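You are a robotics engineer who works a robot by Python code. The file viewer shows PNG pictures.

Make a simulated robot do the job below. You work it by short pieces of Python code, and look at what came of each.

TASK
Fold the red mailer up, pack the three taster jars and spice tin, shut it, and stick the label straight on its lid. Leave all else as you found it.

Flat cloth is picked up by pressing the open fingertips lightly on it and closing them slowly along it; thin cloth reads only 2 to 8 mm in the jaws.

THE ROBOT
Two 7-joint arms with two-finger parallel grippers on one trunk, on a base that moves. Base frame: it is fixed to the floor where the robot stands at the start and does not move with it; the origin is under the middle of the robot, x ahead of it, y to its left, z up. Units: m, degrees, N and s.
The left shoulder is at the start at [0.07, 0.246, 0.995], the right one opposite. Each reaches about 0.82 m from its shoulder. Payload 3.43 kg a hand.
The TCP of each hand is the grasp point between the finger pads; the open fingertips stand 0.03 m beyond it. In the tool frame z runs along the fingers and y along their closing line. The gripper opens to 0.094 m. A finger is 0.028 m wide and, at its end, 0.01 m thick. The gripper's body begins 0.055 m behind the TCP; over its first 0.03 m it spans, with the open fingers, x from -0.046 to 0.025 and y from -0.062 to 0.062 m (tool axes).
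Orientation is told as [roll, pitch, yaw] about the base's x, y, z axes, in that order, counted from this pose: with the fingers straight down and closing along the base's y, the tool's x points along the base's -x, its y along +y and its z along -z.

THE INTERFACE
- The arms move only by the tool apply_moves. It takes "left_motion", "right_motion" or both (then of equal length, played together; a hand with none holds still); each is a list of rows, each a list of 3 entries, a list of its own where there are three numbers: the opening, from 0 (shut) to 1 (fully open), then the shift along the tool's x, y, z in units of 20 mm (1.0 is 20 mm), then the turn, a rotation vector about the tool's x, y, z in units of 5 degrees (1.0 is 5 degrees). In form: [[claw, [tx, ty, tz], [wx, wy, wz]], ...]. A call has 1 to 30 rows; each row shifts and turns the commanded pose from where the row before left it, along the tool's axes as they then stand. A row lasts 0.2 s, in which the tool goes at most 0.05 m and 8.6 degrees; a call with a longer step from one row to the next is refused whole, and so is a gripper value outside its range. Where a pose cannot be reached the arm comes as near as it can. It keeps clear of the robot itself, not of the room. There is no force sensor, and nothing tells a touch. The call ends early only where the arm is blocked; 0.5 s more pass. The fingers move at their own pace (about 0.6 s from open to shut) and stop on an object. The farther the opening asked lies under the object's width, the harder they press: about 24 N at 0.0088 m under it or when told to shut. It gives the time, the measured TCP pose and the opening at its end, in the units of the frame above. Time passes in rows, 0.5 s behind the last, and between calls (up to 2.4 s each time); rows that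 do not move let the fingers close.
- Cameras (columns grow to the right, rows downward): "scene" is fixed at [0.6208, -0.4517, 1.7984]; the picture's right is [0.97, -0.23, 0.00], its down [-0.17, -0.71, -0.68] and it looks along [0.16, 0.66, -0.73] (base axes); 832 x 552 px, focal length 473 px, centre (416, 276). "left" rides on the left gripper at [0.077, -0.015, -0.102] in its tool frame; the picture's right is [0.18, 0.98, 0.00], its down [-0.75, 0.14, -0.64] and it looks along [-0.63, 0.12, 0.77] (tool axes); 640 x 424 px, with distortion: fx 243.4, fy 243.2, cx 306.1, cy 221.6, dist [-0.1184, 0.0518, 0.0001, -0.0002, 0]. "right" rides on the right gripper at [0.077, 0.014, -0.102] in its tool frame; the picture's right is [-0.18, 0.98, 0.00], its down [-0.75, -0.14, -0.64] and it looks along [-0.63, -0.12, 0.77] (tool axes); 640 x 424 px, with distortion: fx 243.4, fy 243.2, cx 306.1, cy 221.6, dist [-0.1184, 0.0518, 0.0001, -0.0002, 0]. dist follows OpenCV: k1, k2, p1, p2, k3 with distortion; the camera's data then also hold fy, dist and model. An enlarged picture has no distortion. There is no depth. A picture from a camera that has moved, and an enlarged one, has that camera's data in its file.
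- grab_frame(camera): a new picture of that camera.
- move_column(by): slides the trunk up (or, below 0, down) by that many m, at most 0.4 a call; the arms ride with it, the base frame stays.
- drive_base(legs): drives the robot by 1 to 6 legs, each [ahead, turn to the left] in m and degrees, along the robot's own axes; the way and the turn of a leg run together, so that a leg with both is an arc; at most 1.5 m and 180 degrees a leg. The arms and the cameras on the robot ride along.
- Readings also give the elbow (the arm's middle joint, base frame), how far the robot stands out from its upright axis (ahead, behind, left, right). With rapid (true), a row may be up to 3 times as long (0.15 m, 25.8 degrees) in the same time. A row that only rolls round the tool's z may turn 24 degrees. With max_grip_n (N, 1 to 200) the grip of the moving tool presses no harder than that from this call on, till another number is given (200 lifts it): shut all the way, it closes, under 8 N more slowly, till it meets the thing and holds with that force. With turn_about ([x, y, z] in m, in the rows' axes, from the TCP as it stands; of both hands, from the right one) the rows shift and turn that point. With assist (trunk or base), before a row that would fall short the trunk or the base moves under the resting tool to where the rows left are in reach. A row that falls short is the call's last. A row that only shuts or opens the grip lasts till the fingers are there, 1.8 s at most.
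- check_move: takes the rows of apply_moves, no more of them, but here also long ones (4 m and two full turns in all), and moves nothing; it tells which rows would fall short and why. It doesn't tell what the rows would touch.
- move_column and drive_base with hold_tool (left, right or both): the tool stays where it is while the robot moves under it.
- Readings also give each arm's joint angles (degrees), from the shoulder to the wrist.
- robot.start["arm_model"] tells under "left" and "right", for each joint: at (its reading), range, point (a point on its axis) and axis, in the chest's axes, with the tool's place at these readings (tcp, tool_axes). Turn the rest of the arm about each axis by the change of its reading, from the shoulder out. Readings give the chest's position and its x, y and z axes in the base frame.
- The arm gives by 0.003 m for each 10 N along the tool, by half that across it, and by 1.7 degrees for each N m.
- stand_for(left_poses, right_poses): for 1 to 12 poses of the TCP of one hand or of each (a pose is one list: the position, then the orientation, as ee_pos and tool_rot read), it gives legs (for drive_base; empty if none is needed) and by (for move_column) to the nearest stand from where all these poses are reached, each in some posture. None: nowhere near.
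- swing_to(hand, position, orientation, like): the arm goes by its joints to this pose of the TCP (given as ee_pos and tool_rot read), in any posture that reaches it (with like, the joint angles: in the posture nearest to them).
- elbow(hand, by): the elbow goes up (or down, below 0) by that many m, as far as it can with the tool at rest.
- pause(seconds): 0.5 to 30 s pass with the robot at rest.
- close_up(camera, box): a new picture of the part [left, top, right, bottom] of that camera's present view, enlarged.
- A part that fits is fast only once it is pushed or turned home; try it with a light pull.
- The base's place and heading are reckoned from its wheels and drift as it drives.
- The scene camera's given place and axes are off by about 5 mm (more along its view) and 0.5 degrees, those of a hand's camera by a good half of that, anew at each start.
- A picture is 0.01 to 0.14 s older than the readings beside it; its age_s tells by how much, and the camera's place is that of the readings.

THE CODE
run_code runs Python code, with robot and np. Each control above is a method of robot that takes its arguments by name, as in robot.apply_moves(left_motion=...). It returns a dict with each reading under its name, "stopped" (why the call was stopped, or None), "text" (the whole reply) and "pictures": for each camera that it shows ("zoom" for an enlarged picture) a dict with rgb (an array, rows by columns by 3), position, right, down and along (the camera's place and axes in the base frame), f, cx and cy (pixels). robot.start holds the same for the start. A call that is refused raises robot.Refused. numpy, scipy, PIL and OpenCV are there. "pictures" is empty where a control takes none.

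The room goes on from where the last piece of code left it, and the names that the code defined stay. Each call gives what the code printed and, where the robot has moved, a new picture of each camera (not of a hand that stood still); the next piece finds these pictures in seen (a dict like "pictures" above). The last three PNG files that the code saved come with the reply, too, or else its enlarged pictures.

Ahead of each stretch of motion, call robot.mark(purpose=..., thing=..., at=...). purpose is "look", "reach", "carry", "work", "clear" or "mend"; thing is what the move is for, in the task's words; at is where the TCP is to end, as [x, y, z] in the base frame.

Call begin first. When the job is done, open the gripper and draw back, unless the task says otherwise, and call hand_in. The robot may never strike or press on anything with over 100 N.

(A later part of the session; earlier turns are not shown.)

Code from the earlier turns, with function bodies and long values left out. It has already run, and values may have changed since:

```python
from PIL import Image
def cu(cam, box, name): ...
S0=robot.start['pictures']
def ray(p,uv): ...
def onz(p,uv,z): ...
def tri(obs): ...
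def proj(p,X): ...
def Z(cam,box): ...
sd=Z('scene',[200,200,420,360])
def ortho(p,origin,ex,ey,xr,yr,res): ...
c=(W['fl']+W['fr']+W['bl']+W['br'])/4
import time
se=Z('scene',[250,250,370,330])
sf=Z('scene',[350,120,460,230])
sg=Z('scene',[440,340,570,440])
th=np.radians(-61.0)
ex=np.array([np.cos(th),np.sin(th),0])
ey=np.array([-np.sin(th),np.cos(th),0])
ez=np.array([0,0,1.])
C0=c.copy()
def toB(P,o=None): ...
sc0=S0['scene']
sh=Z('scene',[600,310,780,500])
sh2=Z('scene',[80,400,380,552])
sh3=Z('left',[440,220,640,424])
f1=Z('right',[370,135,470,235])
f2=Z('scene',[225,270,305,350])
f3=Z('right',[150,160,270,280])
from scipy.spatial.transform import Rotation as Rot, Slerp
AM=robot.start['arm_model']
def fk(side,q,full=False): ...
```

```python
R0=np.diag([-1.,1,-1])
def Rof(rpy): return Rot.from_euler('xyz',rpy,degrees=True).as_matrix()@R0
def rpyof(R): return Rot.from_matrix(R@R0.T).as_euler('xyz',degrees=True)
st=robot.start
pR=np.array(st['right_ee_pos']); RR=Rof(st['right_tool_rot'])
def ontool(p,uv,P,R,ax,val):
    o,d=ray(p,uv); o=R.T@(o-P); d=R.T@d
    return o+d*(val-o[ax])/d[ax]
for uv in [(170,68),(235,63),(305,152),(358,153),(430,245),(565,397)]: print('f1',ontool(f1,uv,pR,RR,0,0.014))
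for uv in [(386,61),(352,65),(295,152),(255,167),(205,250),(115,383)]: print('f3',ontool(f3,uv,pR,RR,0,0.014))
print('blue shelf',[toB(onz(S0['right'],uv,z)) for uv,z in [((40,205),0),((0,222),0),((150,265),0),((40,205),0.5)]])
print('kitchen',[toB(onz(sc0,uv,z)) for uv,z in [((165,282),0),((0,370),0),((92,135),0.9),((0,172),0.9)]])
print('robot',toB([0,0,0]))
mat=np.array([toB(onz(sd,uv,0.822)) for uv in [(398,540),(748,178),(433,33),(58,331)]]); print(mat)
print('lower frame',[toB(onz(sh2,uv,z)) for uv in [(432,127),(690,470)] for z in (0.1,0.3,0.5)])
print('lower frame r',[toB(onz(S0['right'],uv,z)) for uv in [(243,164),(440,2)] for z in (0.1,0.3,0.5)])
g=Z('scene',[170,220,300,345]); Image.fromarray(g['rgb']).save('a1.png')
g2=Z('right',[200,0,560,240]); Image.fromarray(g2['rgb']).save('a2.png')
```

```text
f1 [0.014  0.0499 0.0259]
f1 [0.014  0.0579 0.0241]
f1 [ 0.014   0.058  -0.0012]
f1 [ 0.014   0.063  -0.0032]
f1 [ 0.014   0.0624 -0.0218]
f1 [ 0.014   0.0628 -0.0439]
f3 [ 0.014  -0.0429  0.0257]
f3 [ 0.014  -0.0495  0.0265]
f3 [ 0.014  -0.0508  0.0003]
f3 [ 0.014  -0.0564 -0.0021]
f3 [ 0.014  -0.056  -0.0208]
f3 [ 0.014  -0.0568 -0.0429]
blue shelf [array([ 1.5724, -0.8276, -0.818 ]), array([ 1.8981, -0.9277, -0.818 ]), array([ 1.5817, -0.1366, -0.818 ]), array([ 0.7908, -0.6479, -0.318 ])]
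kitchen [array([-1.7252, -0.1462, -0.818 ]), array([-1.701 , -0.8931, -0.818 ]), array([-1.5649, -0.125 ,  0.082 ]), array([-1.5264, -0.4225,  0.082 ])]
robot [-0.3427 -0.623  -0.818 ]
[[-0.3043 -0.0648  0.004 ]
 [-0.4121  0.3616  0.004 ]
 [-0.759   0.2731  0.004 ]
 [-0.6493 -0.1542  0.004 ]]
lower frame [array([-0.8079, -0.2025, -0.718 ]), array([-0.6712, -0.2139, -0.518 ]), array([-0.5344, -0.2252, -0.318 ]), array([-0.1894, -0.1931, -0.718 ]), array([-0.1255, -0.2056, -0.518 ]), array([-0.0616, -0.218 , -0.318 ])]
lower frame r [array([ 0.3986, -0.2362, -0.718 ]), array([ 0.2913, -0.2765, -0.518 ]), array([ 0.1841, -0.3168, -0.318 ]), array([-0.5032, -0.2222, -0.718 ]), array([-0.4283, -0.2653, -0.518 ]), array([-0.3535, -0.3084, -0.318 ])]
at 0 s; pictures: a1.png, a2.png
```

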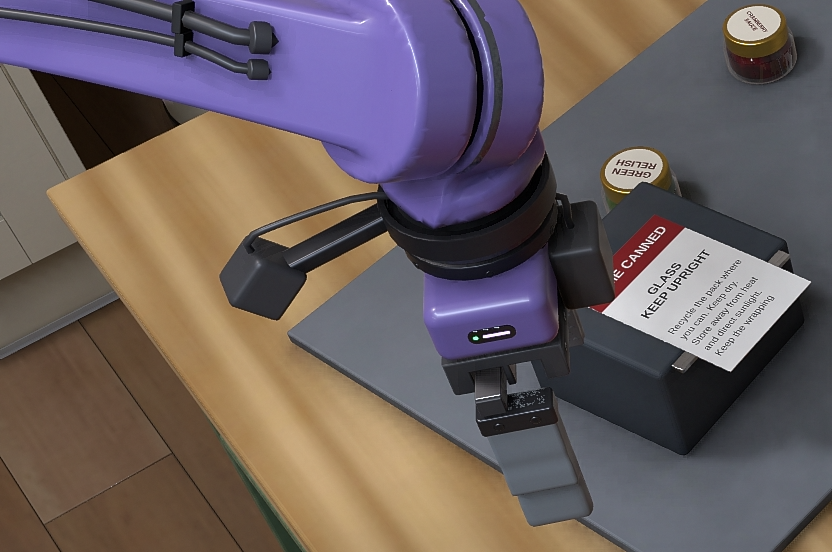

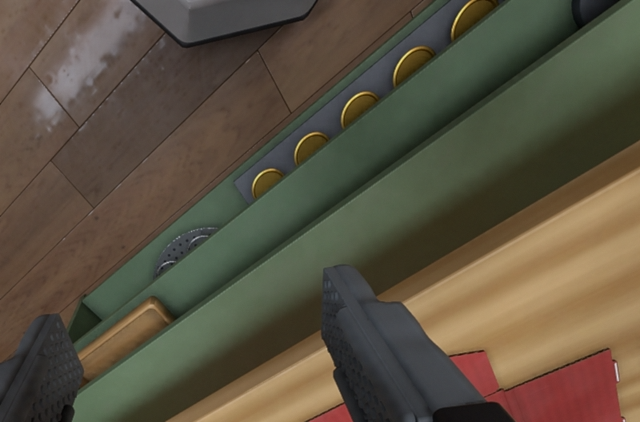

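```python
lib = r'''
import numpy as np, cv2
from PIL import Image
from scipy.spatial.transform import Rotation as Rot, Slerp
def Rx(a): return Rot.from_euler('x',a,degrees=True).as_matrix()
def Ry(a): return Rot.from_euler('y',a,degrees=True).as_matrix()
def Rz(a): return Rot.from_euler('z',a,degrees=True).as_matrix()
def H(R=np.eye(3),p=(0,0,0)):
    M=np.eye(4); M[:3,:3]=R; M[:3,3]=p; return M
def Tr(x,y,z): return H(np.eye(3),(x,y,z))
def inv(M): return H(M[:3,:3].T,-M[:3,:3].T@M[:3,3])
def ap(M,P): return np.asarray(P,float)@M[:3,:3].T+M[:3,3]
def unit(v): v=np.array(v,float); return v/np.linalg.norm(v)
def frame(z,x):
    z=unit(z); x=np.array(x,float); x=unit(x-z*(x@z)); return np.stack([x,np.cross(z,x),z],1)
def tipose(tip,R,pt=(0,0,0.03)):
    return H(R,np.array(tip,float)-R@np.array(pt,float))
def about(p,R): return Tr(*p)@H(R)@Tr(*(-np.array(p,float)))
def interp(A,B,s):
    rv=Rot.from_matrix(A[:3,:3].T@B[:3,:3]).as_rotvec()
    return H(A[:3,:3]@Rot.from_rotvec(rv*s).as_matrix(),A[:3,3]*(1-s)+B[:3,3]*s)
def dist(A,B):
    return np.linalg.norm(A[:3,3]-B[:3,3]), np.degrees(Rot.from_matrix(A[:3,:3].T@B[:3,:3]).magnitude())
def seg(A,B,dl=0.03,da=7.0,n=None):
    d,a=dist(A,B); n=n or max(1,int(np.ceil(max(d/dl,a/da)-1e-9)))
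    return [interp(A,B,(i+1)/n) for i in range(n)]
# ---- box model (mm) ----
def _m(p): return [(-x,y) for x,y in p][::-1]
PAN={}
PAN['base']=[(-124,-80.5),(124,-80.5),(124,80.5),(-124,80.5)]
PAN['front']=[(-121,-154),(121,-154),(121,-80.5),(-121,-80.5)]
PAN['back']=[(-121,80.5),(121,80.5),(121,153.5),(-121,153.5)]
PAN['lid']=[(-113,153.5),(113,153.5),(113,309.5),(-113,309.5)]
PAN['tuck']=[(-108,309.5),(108,309.5),(108,360),(102,372),(90,377),(-90,377),(-102,372),(-108,360)]
for k,p in dict(feR=[(121,-83),(191,-83),(196,-87),(196,-135.5),(170,-149),(121,-152)],beR=[(121,82.5),(191,82.5),(196,87),(196,135),(170,148),(121,150.5)],
    duR=[(113,155.5),(128,159),(142,168),(160,191),(177,221),(177,279),(113,301.5)],outR=[(124,-81),(198,-81),(198,81),(124,81)],
    strR=[(198,-77),(204,-77),(204,77),(198,77)],inR=[(204,-77),(276,-74),(276,-57),(279,-55),(279,-30),(276,-28),(276,28),(279,30),(279,55),(276,57),(276,74),(204,77)]).items():
    PAN[k]=p; PAN[k[:-1]+'L']=_m(p)
HINGE={'front':('base','x',-80.5,-1),'back':('base','x',80.5,1),'lid':('back','x',153.5,1),'tuck':('lid','x',309.5,1)}
for s,sg in (('R',1),('L',-1)):
    for k,par,v in (('fe','front',121),('be','back',121),('du','lid',113),('out','base',124),('str','out'+s,198),('in','str'+s,204)):
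        HINGE[k+s]=(par,'y',sg*v,-sg)
def panelT(k,ang):
    if k=='base': return np.eye(4)
    par,ax,v,sg=HINGE[k]; a=ang.get(k,0)*sg
    M=about((0,v/1000,0),Rx(a)) if ax=='x' else about((v/1000,0,0),Ry(a))
    return panelT(par,ang)@M
def poly3(k,ang): return ap(panelT(k,ang),[(x/1000,y/1000,0) for x,y in PAN[k]])
def handboxes(side,gap):
    g=gap/2; cy=-0.015 if side=='left' else 0.014; B={}
    for n,s in (('+',1),('-',-1)):
        for nm,(x,y0,y1,z0,z1) in dict(tip=(0.014,0,0.010,0,0.03),fin=(0.014,0,0.015,-0.045,0),car=(0.016,0,0.017,-0.058,-0.045)).items():
            ys=sorted([s*(g+y0),s*(g+y1)]); B[nm+n]=((-x,ys[0],z0),(x,ys[1],z1))
    B['body']=((-0.046,-0.058,-0.085),(0.025,0.058,-0.055))
    B['upper']=((-0.06,-0.05,-0.125),(0.03,0.05,-0.078))
    B['wrist']=((-0.045,-0.045,-0.235),(0.045,0.045,-0.125))
    B['cam']=((0.062,cy-0.02,-0.135),(0.108,cy+0.02,-0.092))
    B['brk']=((0.03,cy-0.01,-0.14),(0.07,cy+0.01,-0.115))
    return B
def _samp(poly,step=4):
    P=np.array(poly,float); out=[]
    for a,b in zip(P,np.roll(P,-1,0)):
        n=max(1,int(np.linalg.norm(b-a)/2)); out+=[a+(b-a)*i/n for i in range(n)]
    for x in np.arange(P[:,0].min(),P[:,0].max(),step):
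        for y in np.arange(P[:,1].min(),P[:,1].max(),step):
            if cv2.pointPolygonTest(P.astype(np.float32),(float(x),float(y)),False)>0: out.append((x,y))
    out=np.array(out)/1000; return np.c_[out,np.zeros(len(out))]
SAMP={k:_samp(p) for k,p in PAN.items()}
def sdbox(P,lo,hi):
    lo=np.array(lo);hi=np.array(hi); q=np.abs(P-(lo+hi)/2)-(hi-lo)/2
    return np.linalg.norm(np.maximum(q,0),axis=1)+np.minimum(q.max(1),0)
def clear(side,M,gap,ang,thr=0.008):
    "M: tool pose in box frame"
    out=[]; Mi=inv(M); B=handboxes(side,gap)
    for k in PAN:
        P=ap(Mi@panelT(k,ang),SAMP[k])
        for n,(lo,hi) in B.items():
            d=sdbox(P,lo,hi).min()
            if d<thr: out.append((n,k,round(d*1000,1)))
    return out
def boxpts(lo,hi,n=5):
    g=np.stack(np.meshgrid(*[np.linspace(lo[i],hi[i],n) for i in range(3)]),-1).reshape(-1,3); return g
def handpts(side,M,gap): return {n:ap(M,boxpts(*b)) for n,b in handboxes(side,gap).items()}
def handhand(ML,gL,MR,gR):
    best=(9,'','')
    for n,P in handpts('left',inv(MR)@ML,gL).items():
        for m,(lo,hi) in handboxes('right',gR).items():
            d=sdbox(P,lo,hi).min()
            if d<best[0]: best=(round(d,4),n,m)
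    return best
'''
open('lib.py','w').write(lib); exec(lib)
def jac(side,q):
    m=AM[side]; R=np.eye(3); t=np.zeros(3); A=[];P=[]
    for i in range(7):
        a=unit(m['axis'][i]); p=np.array(m['point'][i]); P.append(R@p+t); A.append(R@a)
        Ri=Rot.from_rotvec(a*np.radians(q[i]-m['at'][i])).as_matrix(); t=t+R@(p-Ri@p); R=R@Ri
    tcp=R@np.array(m['tcp'])+t; Rt=R@np.array(m['tool_axes']).T
    J=np.array([np.r_[np.cross(a,tcp-p),a*0.25] for a,p in zip(A,P)]).T
    return tcp,Rt,J,np.array(P)
LIM=np.array(AM['left']['range'])
def ik(side,M,q0,it=40):
    q=np.array(q0,float)
    for _ in range(it):
        p,R,J,P=jac(side,q); e=np.r_[M[:3,3]-p,0.25*Rot.from_matrix(M[:3,:3]@R.T).as_rotvec()]
        if np.linalg.norm(e)<2e-4: break
        act=np.ones(7)
        for _ in range(3):
            Ja=J*act; dq=np.degrees(Ja.T@np.linalg.solve(Ja@Ja.T+1e-4*np.eye(6),e))
            bad=((q+dq>LIM[:,1])&(q>=LIM[:,1]-1e-6))|((q+dq<LIM[:,0])&(q<=LIM[:,0]+1e-6))
            if not bad.any(): break
            act[bad]=0
        dq*=min(1,8/max(1e-9,np.abs(dq).max())); q=np.clip(q+dq,LIM[:,0],LIM[:,1])
    return q,np.linalg.norm(e),P
def simpath(side,path,q0,chest,every=4,label=''):
    q=np.array(q0,float); worst=0
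    for i,M in enumerate(path):
        q,e,P=ik(side,inv(chest)@M,q); worst=max(worst,e)
        if i%every==0 or i==len(path)-1 or e>1e-3: print(label,i,np.round(q).astype(int),'err %.4f'%e,'elbow',np.round(ap(chest,P[3]),2),'wrist',np.round(ap(chest,P[5]),2))
    return q
# planning in the table frame (origin: blank's middle, z=0 card)
def BT(x,y,yaw): return H(Rz(yaw),(x,y,0))
Rdown=frame((0,0,-1),(0,-1,0))
def holdpose(tilt,x=-0.055,y=-0.025,z=0.0): return tipose((x,y,z),Rx(tilt)@Rdown,(0.014,0,0.03))
def earpose(wall,s,theta,beta=35,X=0.160,r=0.040,back=0.0):
    sg=1 if wall=='back' else -1
    er=np.array([0,sg,0.]); xh=np.array([s,0,0.]); b=np.radians(beta)
    R=frame(-np.cos(b)*xh-np.sin(b)*er,-er)
    M=tipose((s*X,sg*(0.0805+r),-0.0008),R,(0,0,0.03+back))
    return about((0,sg*0.0805,0),Rx(sg*theta))@M
chest=H(Rz(90),(-0.12,-0.70,1.2-0.818))
for side in ('left','right'):
    M0=H(Rof(st[side+'_tool_rot']),np.array(st[side+'_ee_pos'])-[0,0,0.995]); globals()['M0'+side]=chest@M0
Brot=BT(-0.05,-0.14,-70)
pl=seg(M0left,holdpose(40))
pl+=[BT(-0.05*s*s,-0.14*s,-70*s)@holdpose(40) for s in np.linspace(0,1,12)]
ql=simpath('left',pl,AM['left']['at'],chest,label='L')
pr=seg(M0right,Brot@earpose('back',1,0,back=0.05))+[Brot@earpose('back',1,t) for t in np.arange(0,136,7.5)]
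qr=simpath('right',pr,AM['right']['at'],chest,label='R')
for t in (0,45,90,125,135):
    print(t,clear('right',earpose('back',1,t),0.002,{'back':t}),clear('left',holdpose(40),0.08,{'back':t}),handhand(holdpose(40),0.08,earpose('back',1,t),0.002))
```

```text
L 0 [167  21  25  99   2 -93  55] err 0.0000 elbow [-0.46 -0.54  0.64] wrist [-0.32 -0.24  0.61]
L 4 [157  13  28 101 -14 -65  55] err 0.0000 elbow [-0.42 -0.49  0.63] wrist [-0.26 -0.22  0.52]
L 8 [145  -2  27  97 -26 -42  59] err 0.0000 elbow [-0.34 -0.44  0.6 ] wrist [-0.19 -0.2   0.42]
L 12 [130 -21  18  83 -33 -26  68] err 0.0000 elbow [-0.25 -0.41  0.53] wrist [-0.13 -0.18  0.31]
L 16 [101 -23  22  55 -69 -35  96] err 0.0001 elbow [-0.24 -0.37  0.41] wrist [-0.07 -0.16  0.2 ]
L 20 [ 98 -20  23  56 -87 -25  94] err 0.0000 elbow [-0.26 -0.36  0.39] wrist [-0.09 -0.17  0.18]
L 24 [ 103  -11   24   68 -117   -3   89] err 0.0001 elbow [-0.3  -0.35  0.42] wrist [-0.15 -0.16  0.18]
L 28 [ 103   -5   21   69 -135   20   72] err 0.0000 elbow [-0.33 -0.34  0.42] wrist [-0.21 -0.15  0.18]
L 29 [ 103   -5   20   68 -140   27   68] err 0.0000 elbow [-0.33 -0.34  0.42] wrist [-0.22 -0.14  0.18]
R 0 [170  35  41 128 -11 -78  78] err 0.0002 elbow [ 0.28 -0.56  0.62] wrist [ 0.02 -0.36  0.54]
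R 4 [170  71  15 143 -52 -56  76] err 0.0001 elbow [ 0.4  -0.58  0.48] wrist [ 0.14 -0.37  0.41]
R 8 [149 133  20 136 -70 -74  55] err 0.0000 elbow [ 0.34 -0.71  0.2 ] wrist [ 0.24 -0.39  0.26]
R 12 [149 147  14 108 -44 -69  13] err 0.0000 elbow [ 0.29 -0.73  0.16] wrist [ 0.32 -0.4   0.09]
R 16 [159 145   0  93 -30 -62  -9] err 0.0000 elbow [ 0.29 -0.69  0.15] wrist [ 0.3  -0.38  0.02]
R 20 [151 135   2 113 -59 -39 -12] err 0.0000 elbow [ 0.33 -0.7   0.19] wrist [ 0.27 -0.39  0.1 ]
R 24 [ 147  132    0  129 -121  -32   20] err 0.0000 elbow [ 0.34 -0.71  0.2 ] wrist [ 0.2  -0.41  0.15]
R 28 [ 148  147  -10  137 -164  -50   26] err 0.0000 elbow [ 0.28 -0.74  0.16] wrist [ 0.12 -0.44  0.16]
R 29 [ 149  147  -11  137 -164  -54   23] err 0.0180 elbow [ 0.28 -0.73  0.16] wrist [ 0.12 -0.44  0.17]
R 30 [ 151  147  -12  138 -164  -58   19] err 0.0368 elbow [ 0.28 -0.72  0.15] wrist [ 0.11 -0.43  0.18]
R 31 [ 153  147  -14  138 -164  -63   16] err 0.0560 elbow [ 0.28 -0.72  0.15] wrist [ 0.1  -0.43  0.18]
R 32 [ 156  147  -15  138 -164  -67   13] err 0.0755 elbow [ 0.28 -0.71  0.15] wrist [ 0.1  -0.43  0.19]
R 33 [ 159  147  -18  137 -164  -72   10] err 0.0951 elbow [ 0.28 -0.69  0.14] wrist [ 0.09 -0.42  0.19]
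0 [('tip+', 'beR', np.float64(0.2)), ('fin+', 'beR', np.float64(0.2)), ('tip-', 'beR', np.float64(1.8)), ('fin-', 'beR', np.float64(1.8))] [('tip+', 'base', np.float64(0.3)), ('tip-', 'base', np.float64(0.3))] (np.float64(0.2065), 'tip-', 'tip+')
45 [('tip+', 'beR', np.float64(0.2)), ('fin+', 'beR', np.float64(0.2)), ('tip-', 'beR', np.float64(1.8)), ('fin-', 'beR', np.float64(1.8))] [('tip+', 'base', np.float64(0.3)), ('tip-', 'base', np.float64(0.3))] (np.float64(0.1952), 'tip-', 'tip+')
90 [('tip+', 'beR', np.float64(0.2)), ('fin+', 'beR', np.float64(0.2)), ('tip-', 'beR', np.float64(1.8)), ('fin-', 'beR', np.float64(1.8))] [('tip+', 'base', np.float64(0.3)), ('tip-', 'base', np.float64(0.3))] (np.float64(0.1767), 'tip-', 'tip+')
125 [('tip+', 'beR', np.float64(0.2)), ('fin+', 'beR', np.float64(0.2)), ('tip-', 'beR', np.float64(1.8)), ('fin-', 'beR', np.float64(1.8))] [('tip+', 'base', np.float64(0.3)), ('tip-', 'base', np.float64(0.3))] (np.float64(0.1646), 'tip-', 'tip+')
135 [('tip+', 'beR', np.float64(0.2)), ('fin+', 'beR', np.float64(0.2)), ('tip-', 'beR', np.float64(1.8)), ('fin-', 'beR', np.float64(1.8)), ('body', 'inR', np.float64(7.9))] [('tip+', 'base', np.float64(0.3)), ('tip-', 'base', np.float64(0.3)), ('body', 'lid', np.float64(4.9)), ('upper', 'lid', np.float64(-11.4)), ('wrist', 'lid', np.float64(1.9)), ('upper', 'tuck', np.float64(5.3)), ('wrist', 'tuck', np.float64(-4.0)), ('body', 'duL', np.float64(4.9))] (np.float64(0.1625), 'tip-', 'tip+')
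at 0 s; pictures: none, as the robot has not moved
```

```python
def rows_from(M0,path,grips):
    rows=[];A=M0
    if np.isscalar(grips): grips=[grips]*len(path)
    for B,g in zip(path,grips):
        D=inv(A)@B
        rows.append([float(np.clip(g,0,1)),[float(v) for v in D[:3,3]/0.02],[float(v) for v in np.degrees(Rot.from_matrix(D[:3,:3]).as_rotvec())/5]]); A=B
    return rows
pr=[Brot@earpose('back',1,0,back=0.05)]+[Brot@earpose('back',1,t) for t in np.arange(0,136,7.5)]
r=robot.check_move(right_motion=rows_from(M0right,pr,1.0)); print(r['text']); print({k:v for k,v in r.items() if k!='text'})
pl=[holdpose(40)]+[BT(-0.05*s*s,-0.14*s,-70*s)@holdpose(40) for s in np.linspace(0,1,12)]
r=robot.check_move(left_motion=rows_from(M0left,pl,1.0)); print(r['text'])
print([a for a in dir(robot) if not a.startswith('_')])
```

```text
right hand would fall short: row 16, 17, 18, 19, 20 (row 16: joint 2, 5 at its end (1 is at the shoulder); short by 0.008 m and 7.0 degrees; another posture of the arm reaches the last pose; with assist the robot looks for a place from which the rows are in reach)
{'stopped': None, 'right hand would fall short': 'row 16, 17, 18, 19, 20 (row 16: joint 2, 5 at its end (1 is at the shoulder); short by 0.008 m and 7.0 degrees; another posture of the arm reaches the last pose; with assist the robot looks for a place from which the rows are in reach)', 'pictures': {}}
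every row is in reach
['Refused', 'start']
at 0 s; pictures: scene
```

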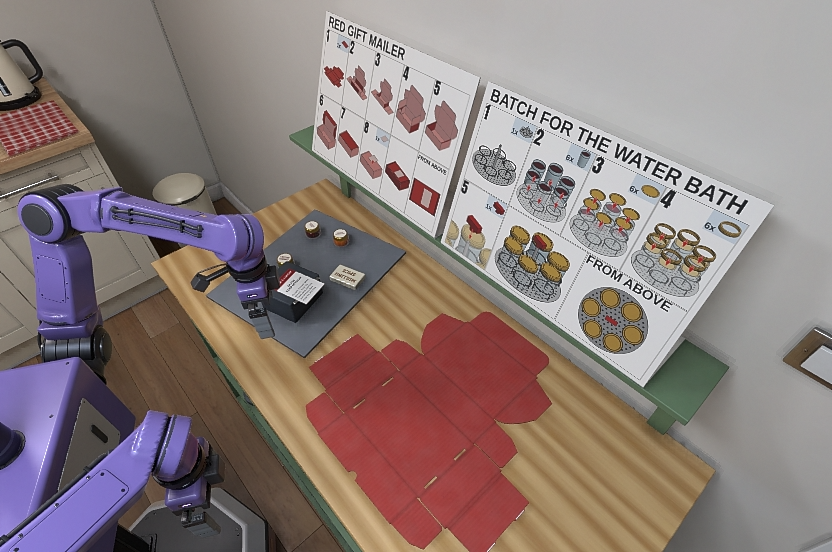

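```python
def simq(side,path,q0,chest):
    q=np.array(q0,float); worst=0; Q=[]
    ci=inv(chest)
    for M in path:
        q,e,P=ik(side,ci@M,q,it=15); worst=max(worst,e); Q.append(q)
    return np.array(Q),worst
def margin(Q): return np.minimum(Q-LIM[:,0],LIM[:,1]-Q).min(0)
t0=time.time()
for X in (-0.12,0.0):
 for d in (0.5,):
  for h in (0.9,1.0,1.12):
   for phi in (55,70):
    for beta in (35,50):
        chest=H(Rz(90),(X,-0.22-d,h-0.818))
        M0=chest@H(Rof(st['right_tool_rot']),np.array(st['right_ee_pos'])-[0,0,0.995])
        Brot=BT(-0.05,-0.22+(0.08 if phi==70 else 0.04),-phi)
        a=seg(M0,Brot@earpose('back',1,0,beta,back=0.05),0.05,10)
        b=[Brot@earpose('back',1,t,beta) for t in np.arange(0,136,15)]
        Q,w=simq('right',a+b,AM['right']['at'],chest)
        print(X,d,h,phi,beta,'err %.3f'%w,np.round(Q[len(a)]).astype(int),np.round(Q[-1]).astype(int),np.round(margin(Q[len(a):])).astype(int))
print(time.time()-t0)
```

```text
-0.12 0.5 0.9 55 35 err 0.070 [170 120  15 110 -15 -71  34] [ 149   75   49  144 -103  -70   38] [  0  27  98   0  61  93 134]
-0.12 0.5 0.9 55 50 err 0.040 [137  74  21  96  43 -87   0] [161  53  43 144 -87 -82  61] [  0  61 104   0  77  77 111]
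-0.12 0.5 0.9 70 35 err 0.042 [167 146  25 127 -51 -67  55] [170  22  36 144 -96 -68  93] [  0   1 111   0  68  95  79]
-0.12 0.5 0.9 70 50 err 0.000 [170 124  15 114 -21 -69  37] [167  26  43 144 -79 -80  89] [  0  23 104   0  85  84  83]
-0.12 0.5 1.0 55 35 err 0.070 [170 130   8 102 -20 -78  26] [ 128   71   32  144 -158  -62   66] [  0  17 115   0   6  86 106]
-0.12 0.5 1.0 55 50 err 0.082 [113  66  27  89  52 -92 -14] [ 170  -23    3  144  164  -35 -172] [  0   0 120   0   0  72   0]
-0.12 0.5 1.0 70 35 err 0.047 [159 146  18 118 -44 -63  32] [ 135   25   38  144 -114 -100  119] [  0   1 109   0  36  64  53]
-0.12 0.5 1.0 70 50 err 0.012 [170 139  11 106 -29 -80  33] [150  15  38 144 -95 -84 112] [  0   8 109   0  65  80  60]
-0.12 0.5 1.12 55 35 err 0.022 [170 133  -4  88 -17 -78   9] [ 145  147   -3  144 -164  -48  -13] [  0   0 134   0   0  86 159]
-0.12 0.5 1.12 55 50 err 0.009 [  83   56   41   70   60 -100  -22] [135 -13  12 144  -2  79 -75] [ 16  10 106   0 104  64  97]
-0.12 0.5 1.12 70 35 err 0.060 [160 147   6 101 -34 -64   9] [ 170  137  -27  144 -164  -89   30] [  0   0 120   0   0  75 131]
-0.12 0.5 1.12 70 50 err 0.053 [170 146   4  91 -29 -85  18] [ 170  147  -28  144 -164 -104   32] [  0   0 119   0   0  60 128]
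0.0 0.5 0.9 55 35 err 0.031 [170 102  -1 127  -5 -36   7] [ 164   21   46  144 -105  -65   92] [  0  44 101   0  59  99  80]
0.0 0.5 0.9 55 50 err 0.000 [119  70  42 109  38 -63 -10] [170  15  49 142 -83 -65  84] [ 0 38 98  2 81 99 88]
0.0 0.5 0.9 70 35 err 0.006 [170 124   0 137 -70 -26  54] [ 170    2   52  138   56   69 -112] [ 0 23 95  0 94 95 60]
0.0 0.5 0.9 70 50 err 0.031 [170 112   1 130 -25 -35  22] [170  -3  53 127 -61 -71  89] [  0  20  94  11 100  93  83]
0.0 0.5 1.0 55 35 err 0.032 [170 139  -1 117 -43 -58  30] [ 123   27   50  144 -124 -100  107] [ 0  8 97  0 34 64 65]
0.0 0.5 1.0 55 50 err 0.000 [100  64  47 101  42 -67 -23] [170 -14  43 143  50  50 -90] [  0   9 100   0 114  97  82]
0.0 0.5 1.0 70 35 err 0.139 [164 146  -2 127 -67 -41  35] [ 170  147  -24  144 -164  -68    8] [  0   0 122   0   0  96 116]
0.0 0.5 1.0 70 50 err 0.000 [107  68  38 116  57 -47 -50] [ 169  -23   48  128   79   56 -105] [  0   0  99   6  85 108  67]
0.0 0.5 1.12 55 35 err 0.000 [ 76  61  54  96  57 -60 -52] [  97   30   42  138  -38  109 -139] [ 69  53  93   3 107  55  33]
0.0 0.5 1.12 55 50 err 0.000 [ 75  54  57  84  46 -75 -31] [138 -23  34 134  27  74 -83] [ 21   0  90   5 118  89  89]
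0.0 0.5 1.12 70 35 err 0.115 [164 147 -12 109 -44 -41   1] [ 170  147  -32  144 -164  -83   19] [  0   0 115   0   0  81 121]
0.0 0.5 1.12 70 50 err 0.000 [ 72  61  60  99  55 -55 -55] [131 -22  41 121  45  83 -98] [ 38   1  87   9 109  81  74]
3.827439308166504
at 0 s; pictures: none, as the robot has not moved
```

```python
def cm(side,M0,path,g=1.0):
    r=robot.check_move(**{side+'_motion':rows_from(M0,path,g)}); return r['text'][:150]
res=[]
for X in (-0.06,0.0,0.06):
 for d in (0.54,0.58):
  for h in (0.995,1.1):
   for phi in (65,75):
    for beta in (35,45):
        chest=H(Rz(90),(X,-0.22-d,h-0.818))
        M0=chest@H(Rof(st['right_tool_rot']),np.array(st['right_ee_pos'])-[0,0,0.995])
        M0l=chest@H(Rof(st['left_tool_rot']),np.array(st['left_ee_pos'])-[0,0,0.995])
        cyy=-0.22+(0.065 if phi==65 else 0.085)
        Brot=BT(-0.05,cyy,-phi)
        a=seg(M0,Brot@earpose('back',1,0,beta,back=0.05),0.05,10)
        b=[Brot@earpose('back',1,t,beta) for t in np.arange(0,136,15)]
        Q,w=simq('right',a+b,AM['right']['at'],chest)
        hp=holdpose(42,y=-0.03)
        pl=[hp]+[BT(-0.05*s*s,cyy*s,-phi*s)@hp for s in np.linspace(0.1,1,6)]
        print(X,d,h,phi,beta,'err %.3f'%w,np.round(Q[len(a)]).astype(int),np.round(Q[-1]).astype(int),'|',cm('right',M0,[a[-1]]+b)[:75],'|',cm('left',M0l,pl)[:60])
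```

```text
-0.06 0.54 0.995 65 35 err 0.015 [170 136   2 114 -42 -51  27] [ 135   28   40  144 -122  -93  110] | right hand would fall short: row 10, 11 (row 10: joint 4 at its end (1 is a | every row is in reach
-0.06 0.54 0.995 65 45 err 0.000 [113  68  32 104  54 -60 -35] [170 -20  32 139  45  44 -79] | every row is in reach | every row is in reach
-0.06 0.54 0.995 75 35 err 0.017 [165 146   3 123 -64 -42  36] [ 143    5   42  136 -101  -90  124] | every row is in reach | every row is in reach
-0.06 0.54 0.995 75 45 err 0.021 [170 137   0 117 -45 -49  27] [152  -5  42 131 -86 -75 114] | every row is in reach | every row is in reach
-0.06 0.54 1.1 65 35 err 0.061 [170 147  -2 101 -40 -60  14] [ 170  147  -24  142 -164  -78   12] | every row is in reach | every row is in reach
-0.06 0.54 1.1 65 45 err 0.000 [ 84  61  48  90  58 -68 -42] [138 -17  27 133  25  73 -83] | every row is in reach | every row is in reach
-0.06 0.54 1.1 75 35 err 0.102 [165 147  -5 108 -46 -42   7] [ 170  147  -26  144 -164  -84   21] | every row is in reach | every row is in reach
-0.06 0.54 1.1 75 45 err 0.116 [170 147  -4 102 -42 -58  13] [ 170  147  -28  144 -164  -93   28] | every row is in reach | every row is in reach
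-0.06 0.58 0.995 65 35 err 0.000 [107  68  40 104  61 -49 -45] [155  -7  25 137  17  62 -82] | every row is in reach | every row is in reach
-0.06 0.58 0.995 65 45 err 0.000 [100  65  48  95  49 -60 -28] [166 -23  26 132  44  40 -77] | every row is in reach | every row is in reach
-0.06 0.58 0.995 75 35 err 0.045 [170 147   1 118 -68 -42  39] [ 140    7   40  130 -106  -86  118] | every row is in reach | every row is in reach
-0.06 0.58 0.995 75 45 err 0.000 [105  68  42 108  62 -46 -50] [162 -23  32 124  67  49 -98] | every row is in reach | every row is in reach
-0.06 0.58 1.1 65 35 err 0.000 [ 78  61  57  90  62 -58 -50] [ 111   26   38  129  -17   96 -125] | every row is in reach | every row is in reach
-0.06 0.58 1.1 65 45 err 0.000 [ 77  57  58  80  53 -68 -34] [140 -23  22 126  28  61 -77] | every row is in reach | every row is in reach
-0.06 0.58 1.1 75 35 err 0.143 [ 74  64  60 101  78 -48 -73] [ 152  -23    7  125  164  -26 -172] | every row is in reach | every row is in reach
-0.06 0.58 1.1 75 45 err 0.000 [ 75  61  60  93  61 -54 -54] [ 129  -11   33  118   36   79 -101] | every row is in reach | every row is in reach
0.0 0.54 0.995 65 35 err 0.000 [103  69  44 116  69 -40 -63] [ 145    2   42  137   22   82 -105] | every row is in reach | every row is in reach
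0.0 0.54 0.995 65 45 err 0.000 [ 97  67  51 108  49 -47 -40] [169 -23  41 131  60  47 -90] | every row is in reach | every row is in reach
0.0 0.54 0.995 75 35 err 0.161 [170 146  -8 125 -80 -33  43] [ 170  147  -22  144 -164  -68   10] | right hand would fall short: row 2, 3, 4, 5, 6, 7, 8, 9, 10, 11 (row 2: joi | every row is in reach
0.0 0.54 0.995 75 45 err 0.000 [ 96  69  51 119  69 -35 -68] [ 154  -17   46  121   65   71 -109] | every row is in reach | every row is in reach
0.0 0.54 1.1 65 35 err 0.000 [ 68  63  68 102  61 -46 -64] [  79   32   67  129  -39  117 -160] | every row is in reach | every row is in reach
0.0 0.54 1.1 65 45 err 0.000 [ 72  59  64  94  50 -55 -46] [139 -23  35 125  37  71 -88] | every row is in reach | every row is in reach
0.0 0.54 1.1 75 35 err 0.000 [  68   62   64  110 -114   44   64] [126 -18  39 120  25  93 -99] | every row is in reach | every row is in reach
0.0 0.54 1.1 75 45 err 0.000 [ 60  63  77 104  58 -41 -67] [ 104    4   55  115    4  120 -136] | every row is in reach | every row is in reach
0.0 0.58 0.995 65 35 err 0.000 [ 85  67  66 108  54 -35 -52] [158 -18  33 130  32  57 -81] | every row is in reach | every row is in reach
0.0 0.58 0.995 65 45 err 0.000 [ 89  63  63  99  44 -48 -33] [163 -23  34 125  58  45 -93] | every row is in reach | every row is in reach
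0.0 0.58 0.995 75 35 err 0.000 [ 34  66 121 118  52 -12 -74] [ 104   20   69  121  -10  123 -156] | every row is in reach | every row is in reach
0.0 0.58 0.995 75 45 err 0.000 [ 78  67  74 110  54 -31 -55] [ 156  -23   39  115   72   59 -109] | every row is in reach | every row is in reach
0.0 0.58 1.1 65 35 err 0.000 [ 59  59  81  93  49 -43 -53] [ 109   14   43  123  -10  100 -125] | every row is in reach | every row is in reach
0.0 0.58 1.1 65 45 err 0.000 [ 68  55  72  85  45 -56 -38] [137 -23  30 119  38  65 -89] | every row is in reach | every row is in reach
0.0 0.58 1.1 75 35 err 0.000 [ 11  50 138 103   1 -20 -38] [ 104    7   50  114   -5  112 -131] | every row is in reach | every row is in reach
0.0 0.58 1.1 75 45 err 0.000 [ 52  59  90  96  45 -38 -55] [ 127  -17   38  109   42   82 -107] | every row is in reach | every row is in reach
0.06 0.54 0.995 65 35 err 0.000 [ 55  66  97 118  48 -19 -63] [ 136    0   52  128   23   92 -117] | every row is in reach | every row is in reach
0.06 0.54 0.995 65 45 err 0.000 [ 77  63  75 110  41 -34 -43] [ 162  -23   47  122   66   57 -103] | every row is in reach | every row is in reach
0.06 0.54 0.995 75 35 err 0.000 [110  48  34 125 -82  55  48] [ 152  -23   50  117   56   75 -104] | right hand would fall short: row 9 (row 9: the arm would meet the robot's b | every row is in reach
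0.06 0.54 0.995 75 45 err 0.000 [ 38  62 116 119  24 -11 -50] [ 150  -22   51  110   68   77 -117] | right hand would fall short: row 11 (row 11: the arm would meet the robot's | every row is in reach
0.06 0.54 1.1 65 35 err 0.000 [ 30  55 114 103  24 -26 -51] [ 107    2   49  121   -7  111 -128] | every row is in reach | every row is in reach
0.06 0.54 1.1 65 45 err 0.000 [ 56  55  86  96  36 -42 -45] [ 133  -23   41  116   41   78 -101] | every row is in reach | every row is in reach
0.06 0.54 1.1 75 35 err 0.000 [ 91  39  35 110 -93  67  48] [ 123  -23   44  110   30   95 -105] | every row is in reach | every row is in reach
0.06 0.54 1.1 75 45 err 0.000 [ 19  50 126 105   3 -22 -38] [ 124  -23   46  105   44   92 -113] | every row is in reach | every row is in reach
0.06 0.58 0.995 65 35 err 0.000 [ 53  61 103 109  29 -19 -44] [157 -23  39 122  44  57 -89] | every row is in reach | every row is in reach
0.06 0.58 0.995 65 45 err 0.000 [ 74  58  81 101  34 -36 -33] [ 157  -23   41  116   65   54 -106] | every row is in reach | every row is in reach
0.06 0.58 0.995 75 35 err 0.000 [104  49  43 118 -84  47  55] [ 149  -23   45  111   55   71 -105] | every row is in reach | every row is in reach
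0.06 0.58 0.995 75 45 err 0.000 [ 44  58 113 111  13 -14 -35] [ 147  -23   46  104   69   72 -119] | right hand would fall short: row 9 (row 9: the arm would meet the robot's b | every row is in reach
0.06 0.58 1.1 65 35 err 0.000 [ 34  51 113  95  17 -29 -41] [ 122  -12   38  115   14   88 -105] | every row is in reach | every row is in reach
0.06 0.58 1.1 65 45 err 0.000 [ 56  50  89  87  31 -45 -37] [ 132  -23   37  110   42   72 -102] | every row is in reach | every row is in reach
0.06 0.58 1.1 75 35 err 0.000 [ 89  39  40 103 -94  61  55] [ 123  -23   40  105   33   87 -105] | every row is in reach | every row is in reach
0.06 0.58 1.1 75 45 err 0.000 [ 27  47 122  97   3 -25 -33] [ 123  -23   42   99   46   86 -114] | right hand would fall short: row 11 (row 11: the arm would meet the robot's | every row is in reach
at 0 s; pictures: scene
```

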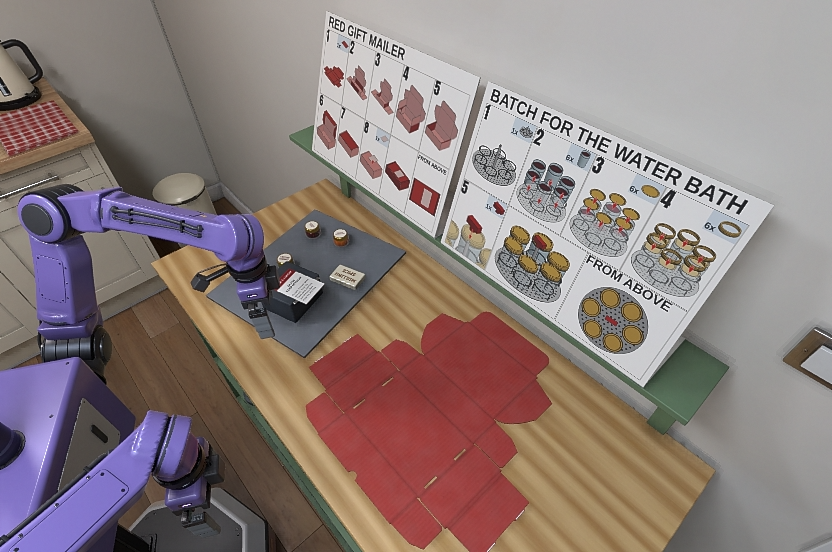

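```python
TB=H(np.stack([ex,ey,ez],1),C0)   # table frame -> base frame
for h in (0.995,1.08,1.16):
  for phi in (65,75):
    for beta in (35,45):
      for bx in (-0.05,0.0):
        chest=inv(TB)@Tr(0,0,h)
        M0=chest@H(Rof(st['right_tool_rot']),np.array(st['right_ee_pos'])-[0,0,0.995])
        M0l=chest@H(Rof(st['left_tool_rot']),np.array(st['left_ee_pos'])-[0,0,0.995])
        cyy=-0.22+(0.065 if phi==65 else 0.085)
        Brot=BT(bx,cyy,-phi)
        a=seg(M0,Brot@earpose('back',1,0,beta,back=0.05),0.05,10)
        b=[Brot@earpose('back',1,t,beta) for t in np.arange(0,136,15)]
        Q,w=simq('right',a+b,AM['right']['at'],chest)
        hp=holdpose(42,y=-0.03)
        pl=[hp]+[BT(bx*s*s,cyy*s,-phi*s)@hp for s in np.linspace(0.1,1,6)]
        print(h,phi,beta,bx,'err %.3f'%w,np.round(Q[len(a)]).astype(int),np.round(Q[-1]).astype(int),'|',cm('right',M0,[a[-1]]+b)[:85],'|',cm('left',M0l,pl)[:80])
```

```text
0.995 65 35 -0.05 err 0.000 [ 93  54  52  68  52 -98  -2] [ 148   86   18  142 -151  -33   27] | every row is in reach | every row is in reach
0.995 65 35 0.0 err 0.000 [  88   48   54   51   61 -113    8] [ 160  101   11  136 -125  -33  -10] | every row is in reach | every row is in reach
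0.995 65 45 -0.05 err 0.000 [  88   45   56   53   58 -117   10] [ 149   70   21  144 -144  -47   44] | every row is in reach | every row is in reach
0.995 65 45 0.0 err 0.289 [  73   28   77    9   83 -164   54] [  89   19  124    2  -46 -103  -78] | right hand would fall short: row 1 (row 1: the arm is stretched; short by 0.019 m and | every row is in reach
0.995 75 35 -0.05 err 0.016 [101  63  45  86  49 -78 -17] [158  -1   3 144 -33  61 -63] | right hand would fall short: row 11 (row 11: joint 4 at its end (1 is at the shoulder | every row is in reach
0.995 75 35 0.0 err 0.000 [ 98  59  45  74  54 -89  -9] [158   8  -5 142 -42  58 -65] | every row is in reach | every row is in reach
0.995 75 45 -0.05 err 0.012 [ 96  56  50  75  50 -93  -6] [167 -23   9 144 -20  47 -41] | right hand would fall short: row 11 (row 11: joint 4 at its end (1 is at the shoulder | every row is in reach
0.995 75 45 0.0 err 0.000 [  92   52   51   60   57 -107    2] [162 -22  -3 143 -34  53 -37] | every row is in reach | every row is in reach
1.08 65 35 -0.05 err 0.000 [  77   46   57   53   56 -105   -5] [138  40   2 136 -52  55 -94] | every row is in reach | every row is in reach
1.08 65 35 0.0 err 0.254 [  63   24   71    2   78 -147   31] [  63   24   60    2   62  -99 -124] | right hand would fall short: row 1 (row 1: the arm is stretched; short by 0.013 m and | every row is in reach
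1.08 65 45 -0.05 err 0.307 [  63   20   76    2   79 -160   41] [  70   17   50    2   47  -89 -110] | right hand would fall short: row 1 (row 1: the arm is stretched; short by 0.011 m and | every row is in reach
1.08 65 45 0.0 err 0.278 [  65   25   71    6   78 -153   35] [  70   22   49    2   50  -90 -112] | right hand would fall short: row 1, 2, 3 (row 1: the arm is stretched; short by 0.041 | every row is in reach
1.08 75 35 -0.05 err 0.000 [ 84  56  51  74  53 -84 -22] [134  25   9 140 -37  74 -98] | every row is in reach | every row is in reach
1.08 75 35 0.0 err 0.000 [ 81  52  52  60  59 -96 -13] [137  36   3 136 -42  63 -97] | every row is in reach | every row is in reach
1.08 75 45 -0.05 err 0.000 [ 80  49  55  62  53 -99 -10] [144 -17   8 141 -16  69 -64] | every row is in reach | every row is in reach
1.08 75 45 0.0 err 0.000 [  75   43   57   43   62 -115    1] [142  -2   1 138 -26  66 -71] | every row is in reach | every row is in reach
1.16 65 35 -0.05 err 0.014 [  59   29   67   20   64 -124    4] [  99   67   35  126  -52   43 -119] | right hand would fall short: row 1 (row 1: the arm is stretched; short by 0.013 m and | every row is in reach
1.16 65 35 0.0 err 0.220 [  58   30   67   14   67 -128    9] [  49   21   70    2   65  -91 -146] | right hand would fall short: row 1, 2, 3 (row 1: the arm is stretched; short by 0.041 | every row is in reach
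1.16 65 45 -0.05 err 0.044 [  59   26   68   14   65 -135   12] [ 120   31   10  130  -40   67 -104] | right hand would fall short: row 1, 2, 3 (row 1: the arm is stretched; short by 0.039 | every row is in reach
1.16 65 45 0.0 err 0.075 [  58   26   67    8   69 -140   17] [ 120   50   13  125  -42   50 -110] | right hand would fall short: row 1, 2, 3, 4 (row 1: the arm is stretched; short by 0. | every row is in reach
1.16 75 35 -0.05 err 0.000 [ 67  46  59  57  56 -92 -22] [ 101   53   31  130  -46   69 -124] | every row is in reach | every row is in reach
1.16 75 35 0.0 err 0.000 [  63   40   61   37   64 -107  -10] [ 101   63   33  126  -46   55 -122] | every row is in reach | every row is in reach
1.16 75 45 -0.05 err 0.000 [  64   38   63   40   58 -110   -8] [120   8  12 132 -24  82 -95] | every row is in reach | every row is in reach
1.16 75 45 0.0 err 0.028 [  58   30   67   16   67 -128    8] [ 121   24   10  128  -31   73 -100] | right hand would fall short: row 1, 2 (row 1: the arm is stretched; short by 0.027 m  | every row is in reach
at 0 s; pictures: scene
```

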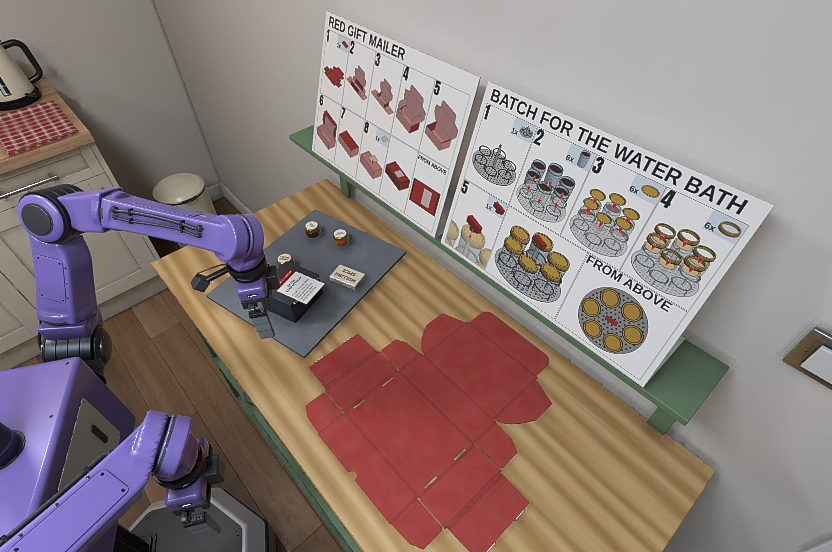

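```python
lib2=r'''
def meas(r,side): return H(Rof(r[side+'_tool_rot']),r[side+'_ee_pos'])
def flow(M0,wps,dl=0.04,da=7.5,sm=0.25,ease=True):
    "smooth path from M0 through waypoints (corners rounded), one pose a row"
    D=[M0]
    for W in wps:
        d,a=dist(D[-1],W); n=max(1,int(np.ceil(max(d/dl,a/da)*10))); A=D[-1]
        D+=[interp(A,W,(i+1)/n) for i in range(n)]
    P=np.array([M[:3,3] for M in D]); Qs=Rot.from_matrix([M[:3,:3] for M in D]).as_quat()
    for i in range(1,len(Qs)):
        if Qs[i]@Qs[i-1]<0: Qs[i]*=-1
    k=int(sm*40)
    if k>0 and len(wps)>1:
        X=np.c_[P,Qs]; Y=X.copy()
        for i in range(len(X)):
            h=min(k,i,len(X)-1-i); Y[i]=X[i-h:i+h+1].mean(0)
        P=Y[:,:3]; Qs=Y[:,3:]/np.linalg.norm(Y[:,3:],axis=1)[:,None]
    D=[H(Rot.from_quat(q).as_matrix(),p) for p,q in zip(P,Qs)]
    s=np.r_[0,np.cumsum([max(dist(a,b)[0]/dl,dist(a,b)[1]/da,1e-9) for a,b in zip(D,D[1:])])]
    L=s[-1]; n=max(1,int(np.ceil(L+(1 if ease and L>1.5 else 0)-1e-6))); w=np.ones(n)
    if ease and L>1.5 and n>=3: w[0]=w[-1]=0.5
    t=np.cumsum(w)/w.sum()*L; out=[]
    for x in t:
        i=min(len(s)-2,max(0,np.searchsorted(s,x)-1)); out.append(interp(D[i],D[i+1],min(1,(x-s[i])/(s[i+1]-s[i]))))
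    out[-1]=wps[-1]; return out
def ramp(a,b,n,i0=0,i1=None):
    i1=n if i1 is None else i1
    return list(a+(b-a)*np.clip((np.arange(n)+1-i0)/max(1,i1-i0),0,1))
def report(r,sides=('left','right')):
    for s in sides:
        M=meas(r,s); e=(M[:3,3]-CMD[s][:3,3])*1000; rv=np.degrees(Rot.from_matrix(M[:3,:3]@CMD[s][:3,:3].T).as_rotvec())
        print(s,'pos',M[:3,3],'meas-cmd mm',np.round(e,1),'deg',np.round(rv,1),'gap',r[s+'_finger_gap'],'q',np.round(r[s+'_joint angles']).astype(int))
    print('t',r['time'],'chest z',r['chest position'][2],'stopped',r['stopped'])
def go(left=None,right=None,gl=None,gr=None,quiet=False,**kw):
    global LAST
    P={'left':left,'right':right}; G={'left':gl,'right':gr}
    sides=[s for s in P if P[s] is not None]; n=max(len(P[s]) for s in sides)
    for s in sides:
        g=GRIP[s] if G[s] is None else G[s]
        g=[g]*len(P[s]) if np.isscalar(g) else list(g)
        P[s]=list(P[s])+[P[s][-1]]*(n-len(P[s])); G[s]=g+[g[-1]]*(n-len(g))
    for i in range(0,n,30):
        a={s+'_motion':rows_from(CMD[s],P[s][i:i+30],G[s][i:i+30]) for s in sides}
        r=robot.apply_moves(**a,**kw); LAST=r
        for s in sides: CMD[s]=P[s][i:i+30][-1]; GRIP[s]=G[s][i:i+30][-1]
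        if r['stopped']:
            print('STOPPED',r['text']); break
    if not quiet: report(r,sides)
    return r
def chk(side,path):
    if len(path)>30: path=[path[int(round(i))] for i in np.linspace(0,len(path)-1,30)]
    return robot.check_move(**{side+'_motion':rows_from(CMD[side],path,GRIP[side])})['text']
def mark(purpose,thing,M): robot.mark(purpose=purpose,thing=thing,at=[float(v) for v in M[:3,3]])
def save(p,name): Image.fromarray(p['rgb'] if isinstance(p,dict) else p).save(name)
def overlay(p,Bm,ang,col=(0,255,0),keys=None,up=1):
    im=np.ascontiguousarray(cv2.resize(p['rgb'],None,fx=up,fy=up,interpolation=cv2.INTER_CUBIC) if up!=1 else p['rgb'].copy())
    for k in keys or PAN:
        P=ap(Bm,poly3(k,ang))
        for a,b in zip(P,np.roll(P,-1,0)):
            L=a+(b-a)*np.linspace(0,1,12)[:,None]; D=L-p['position']; dz=D@p['along']
            ok=(dz>0.02)&(np.linalg.norm(D,axis=1)<2.2*dz)
            uv=(proj(p,L)+0.5)*up-0.5
            for i in range(11):
                if ok[i] and ok[i+1]: cv2.line(im,tuple(int(v*16) for v in uv[i]),tuple(int(v*16) for v in uv[i+1]),col,1,cv2.LINE_AA,4)
    return im
'''
open('lib2.py','w').write(lib2); exec(lib2)
CMD={s:meas(st,s) for s in ('left','right')}; GRIP={'left':1.0,'right':1.0}
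# drag path and its clearance to the mat
def dragB(s,phi=70,bx=-0.025,by=-0.142): return BT(bx*s**3+0.012*np.sin(np.pi*s),by*s,-phi*s)
matp=(mat[:,:2]*1000).astype(np.float32)
for s in np.linspace(0,1,11):
    P=np.vstack([ap(dragB(s),poly3(k,{})) for k in PAN])[:,:2]*1000
    print(round(s,1),round(-max(cv2.pointPolygonTest(matp,(float(x),float(y)),True) for x,y in P)),end='; ')
HP=holdpose(42,x=-0.05,y=-0.03)
pre=TB@Tr(0,0,0.012)@HP
path=flow(CMD['left'],[TB@Tr(-0.01,-0.02,0.06)@HP,pre])
print(len(path),chk('left',path+[TB@dragB(s)@HP for s in np.linspace(0,1,8)]))
print(chk('right',[TB@dragB(1)@earpose('back',1,0,35,back=0.05)]+[TB@dragB(1)@earpose('back',1,t,35) for t in range(0,136,15)]))
mark('reach','red mailer',pre)
r=go(left=path)
```

```text
0.0 27; 0.1 27; 0.2 32; 0.3 41; 0.4 52; 0.5 66; 0.6 75; 0.7 78; 0.8 80; 0.9 83; 1.0 86; 10 every row is in reach
every row is in reach
left pos [0.6514 0.0285 0.861 ] meas-cmd mm [-0.7  1.7 -0.7] deg [0.1 0.2 0.1] gap 0.0939 q [122  -8  43  69 -62 -74 121]
t 3.3 chest z 0.9952 stopped None
at 3 s; pictures: scene, left
```

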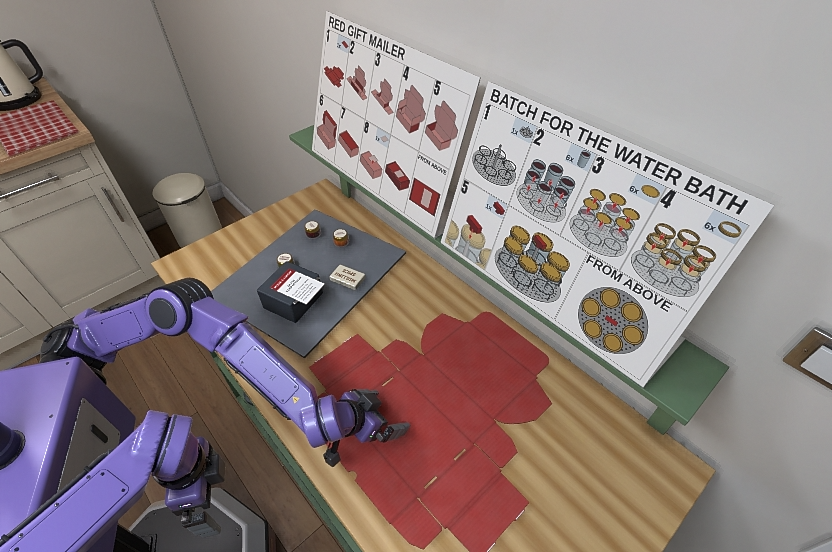

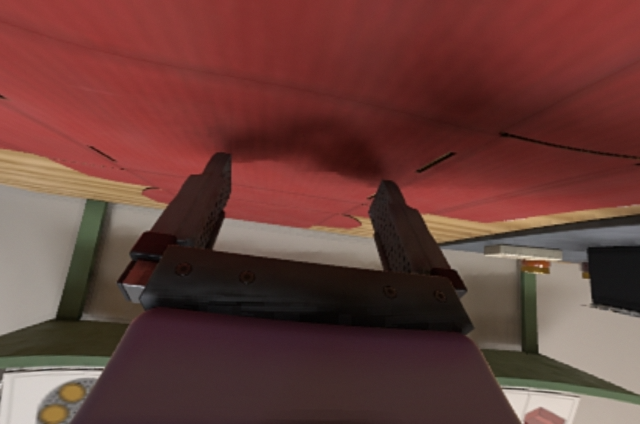

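```python
print(r['text'])
L1=seen['left']; L1M=meas(r,'left')
zl3=Z('left',[400,110,560,215]); save(zl3,'a1.png')
save(overlay(L1,TB,{},up=2),'a2.png')
smat=Z('scene',[250,210,380,330]); save(smat,'a3.png')
```

```text
time: 3.3
left_ee_pos: [0.6514, 0.0285, 0.861]
left_tool_rot: [0.2, -41.9, 29.0]
left_finger_gap: 0.0939
left_joint angles: [122.0, -7.6, 42.7, 69.0, -62.1, -74.4, 120.6]
left_elbow: [0.325, 0.1857, 1.1241]
right_ee_pos: [0.3406, -0.1094, 0.9893]
right_tool_rot: [0.0, -0.1, 0.0]
right_finger_gap: 0.0942
right_joint angles: [169.6, 28.4, 44.7, 122.1, -3.4, -86.9, 79.6]
right_elbow: [0.1408, -0.3658, 1.2499]
left joints allow a turn about the tool's z of: [300.0, -50.0]
trunk travel left (down, up): [-0.575, 0.265]
robot x, y, heading: [-0.0003, 0.0012, 0.0]
stands out: [0.706, 0.272, 0.309, 0.441]
chest position: [-0.0011, -0.0007, 0.9952]
chest axes: [[1.0, 0.0, -0.0001], [0.0, 1.0, 0.0], [0.0001, 0.0, 1.0]]
at 3 s; pictures: a1.png, a2.png, a3.png
```

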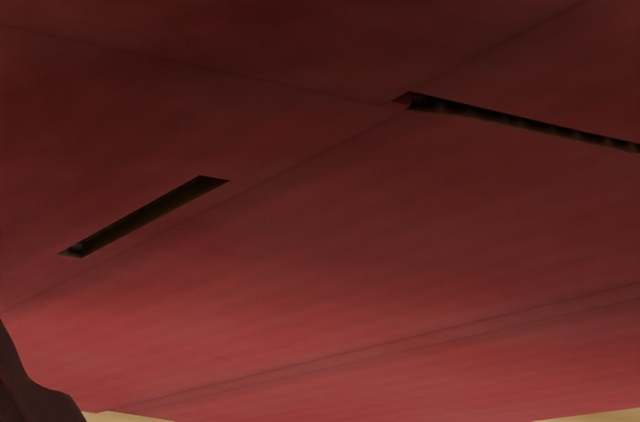

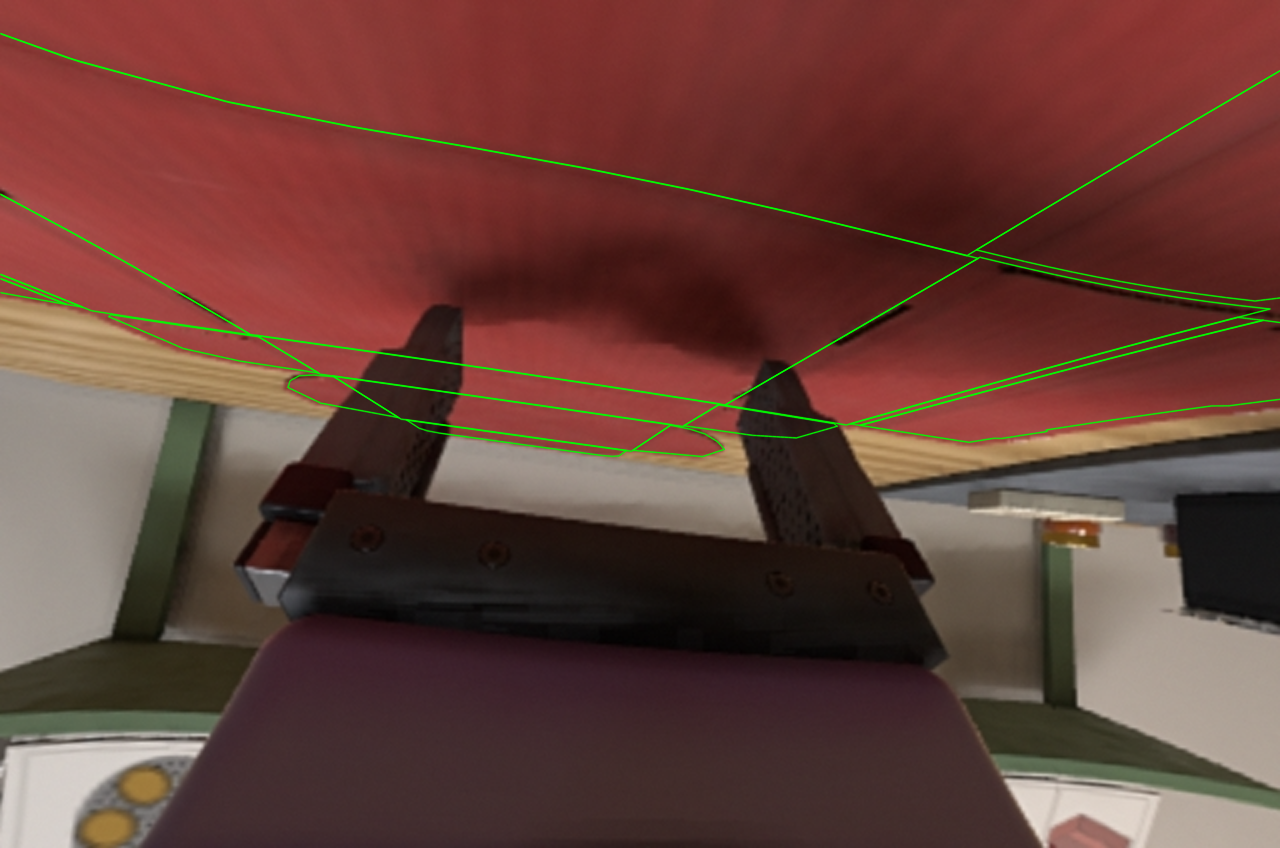

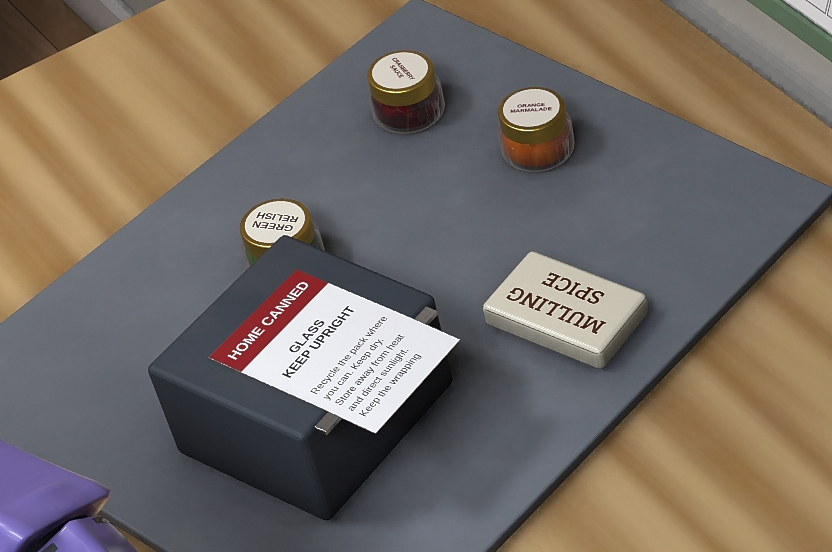

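```python
tgt=TB@Tr(0,0,-0.003)@HP
mark('reach','red mailer',tgt)
r=go(left=[TB@Tr(0,0,z)@HP for z in (0.005,0.0005,-0.003)])
```

```text
left pos [0.6518 0.0269 0.854 ] meas-cmd mm [-0.3  0.1  7.3] deg [ 0.3 -0.7 -0.2] gap 0.0937 q [121  -8  42  69 -63 -73 121]
t 4.1 chest z 0.996 stopped None
at 4 s; pictures: scene, left
```

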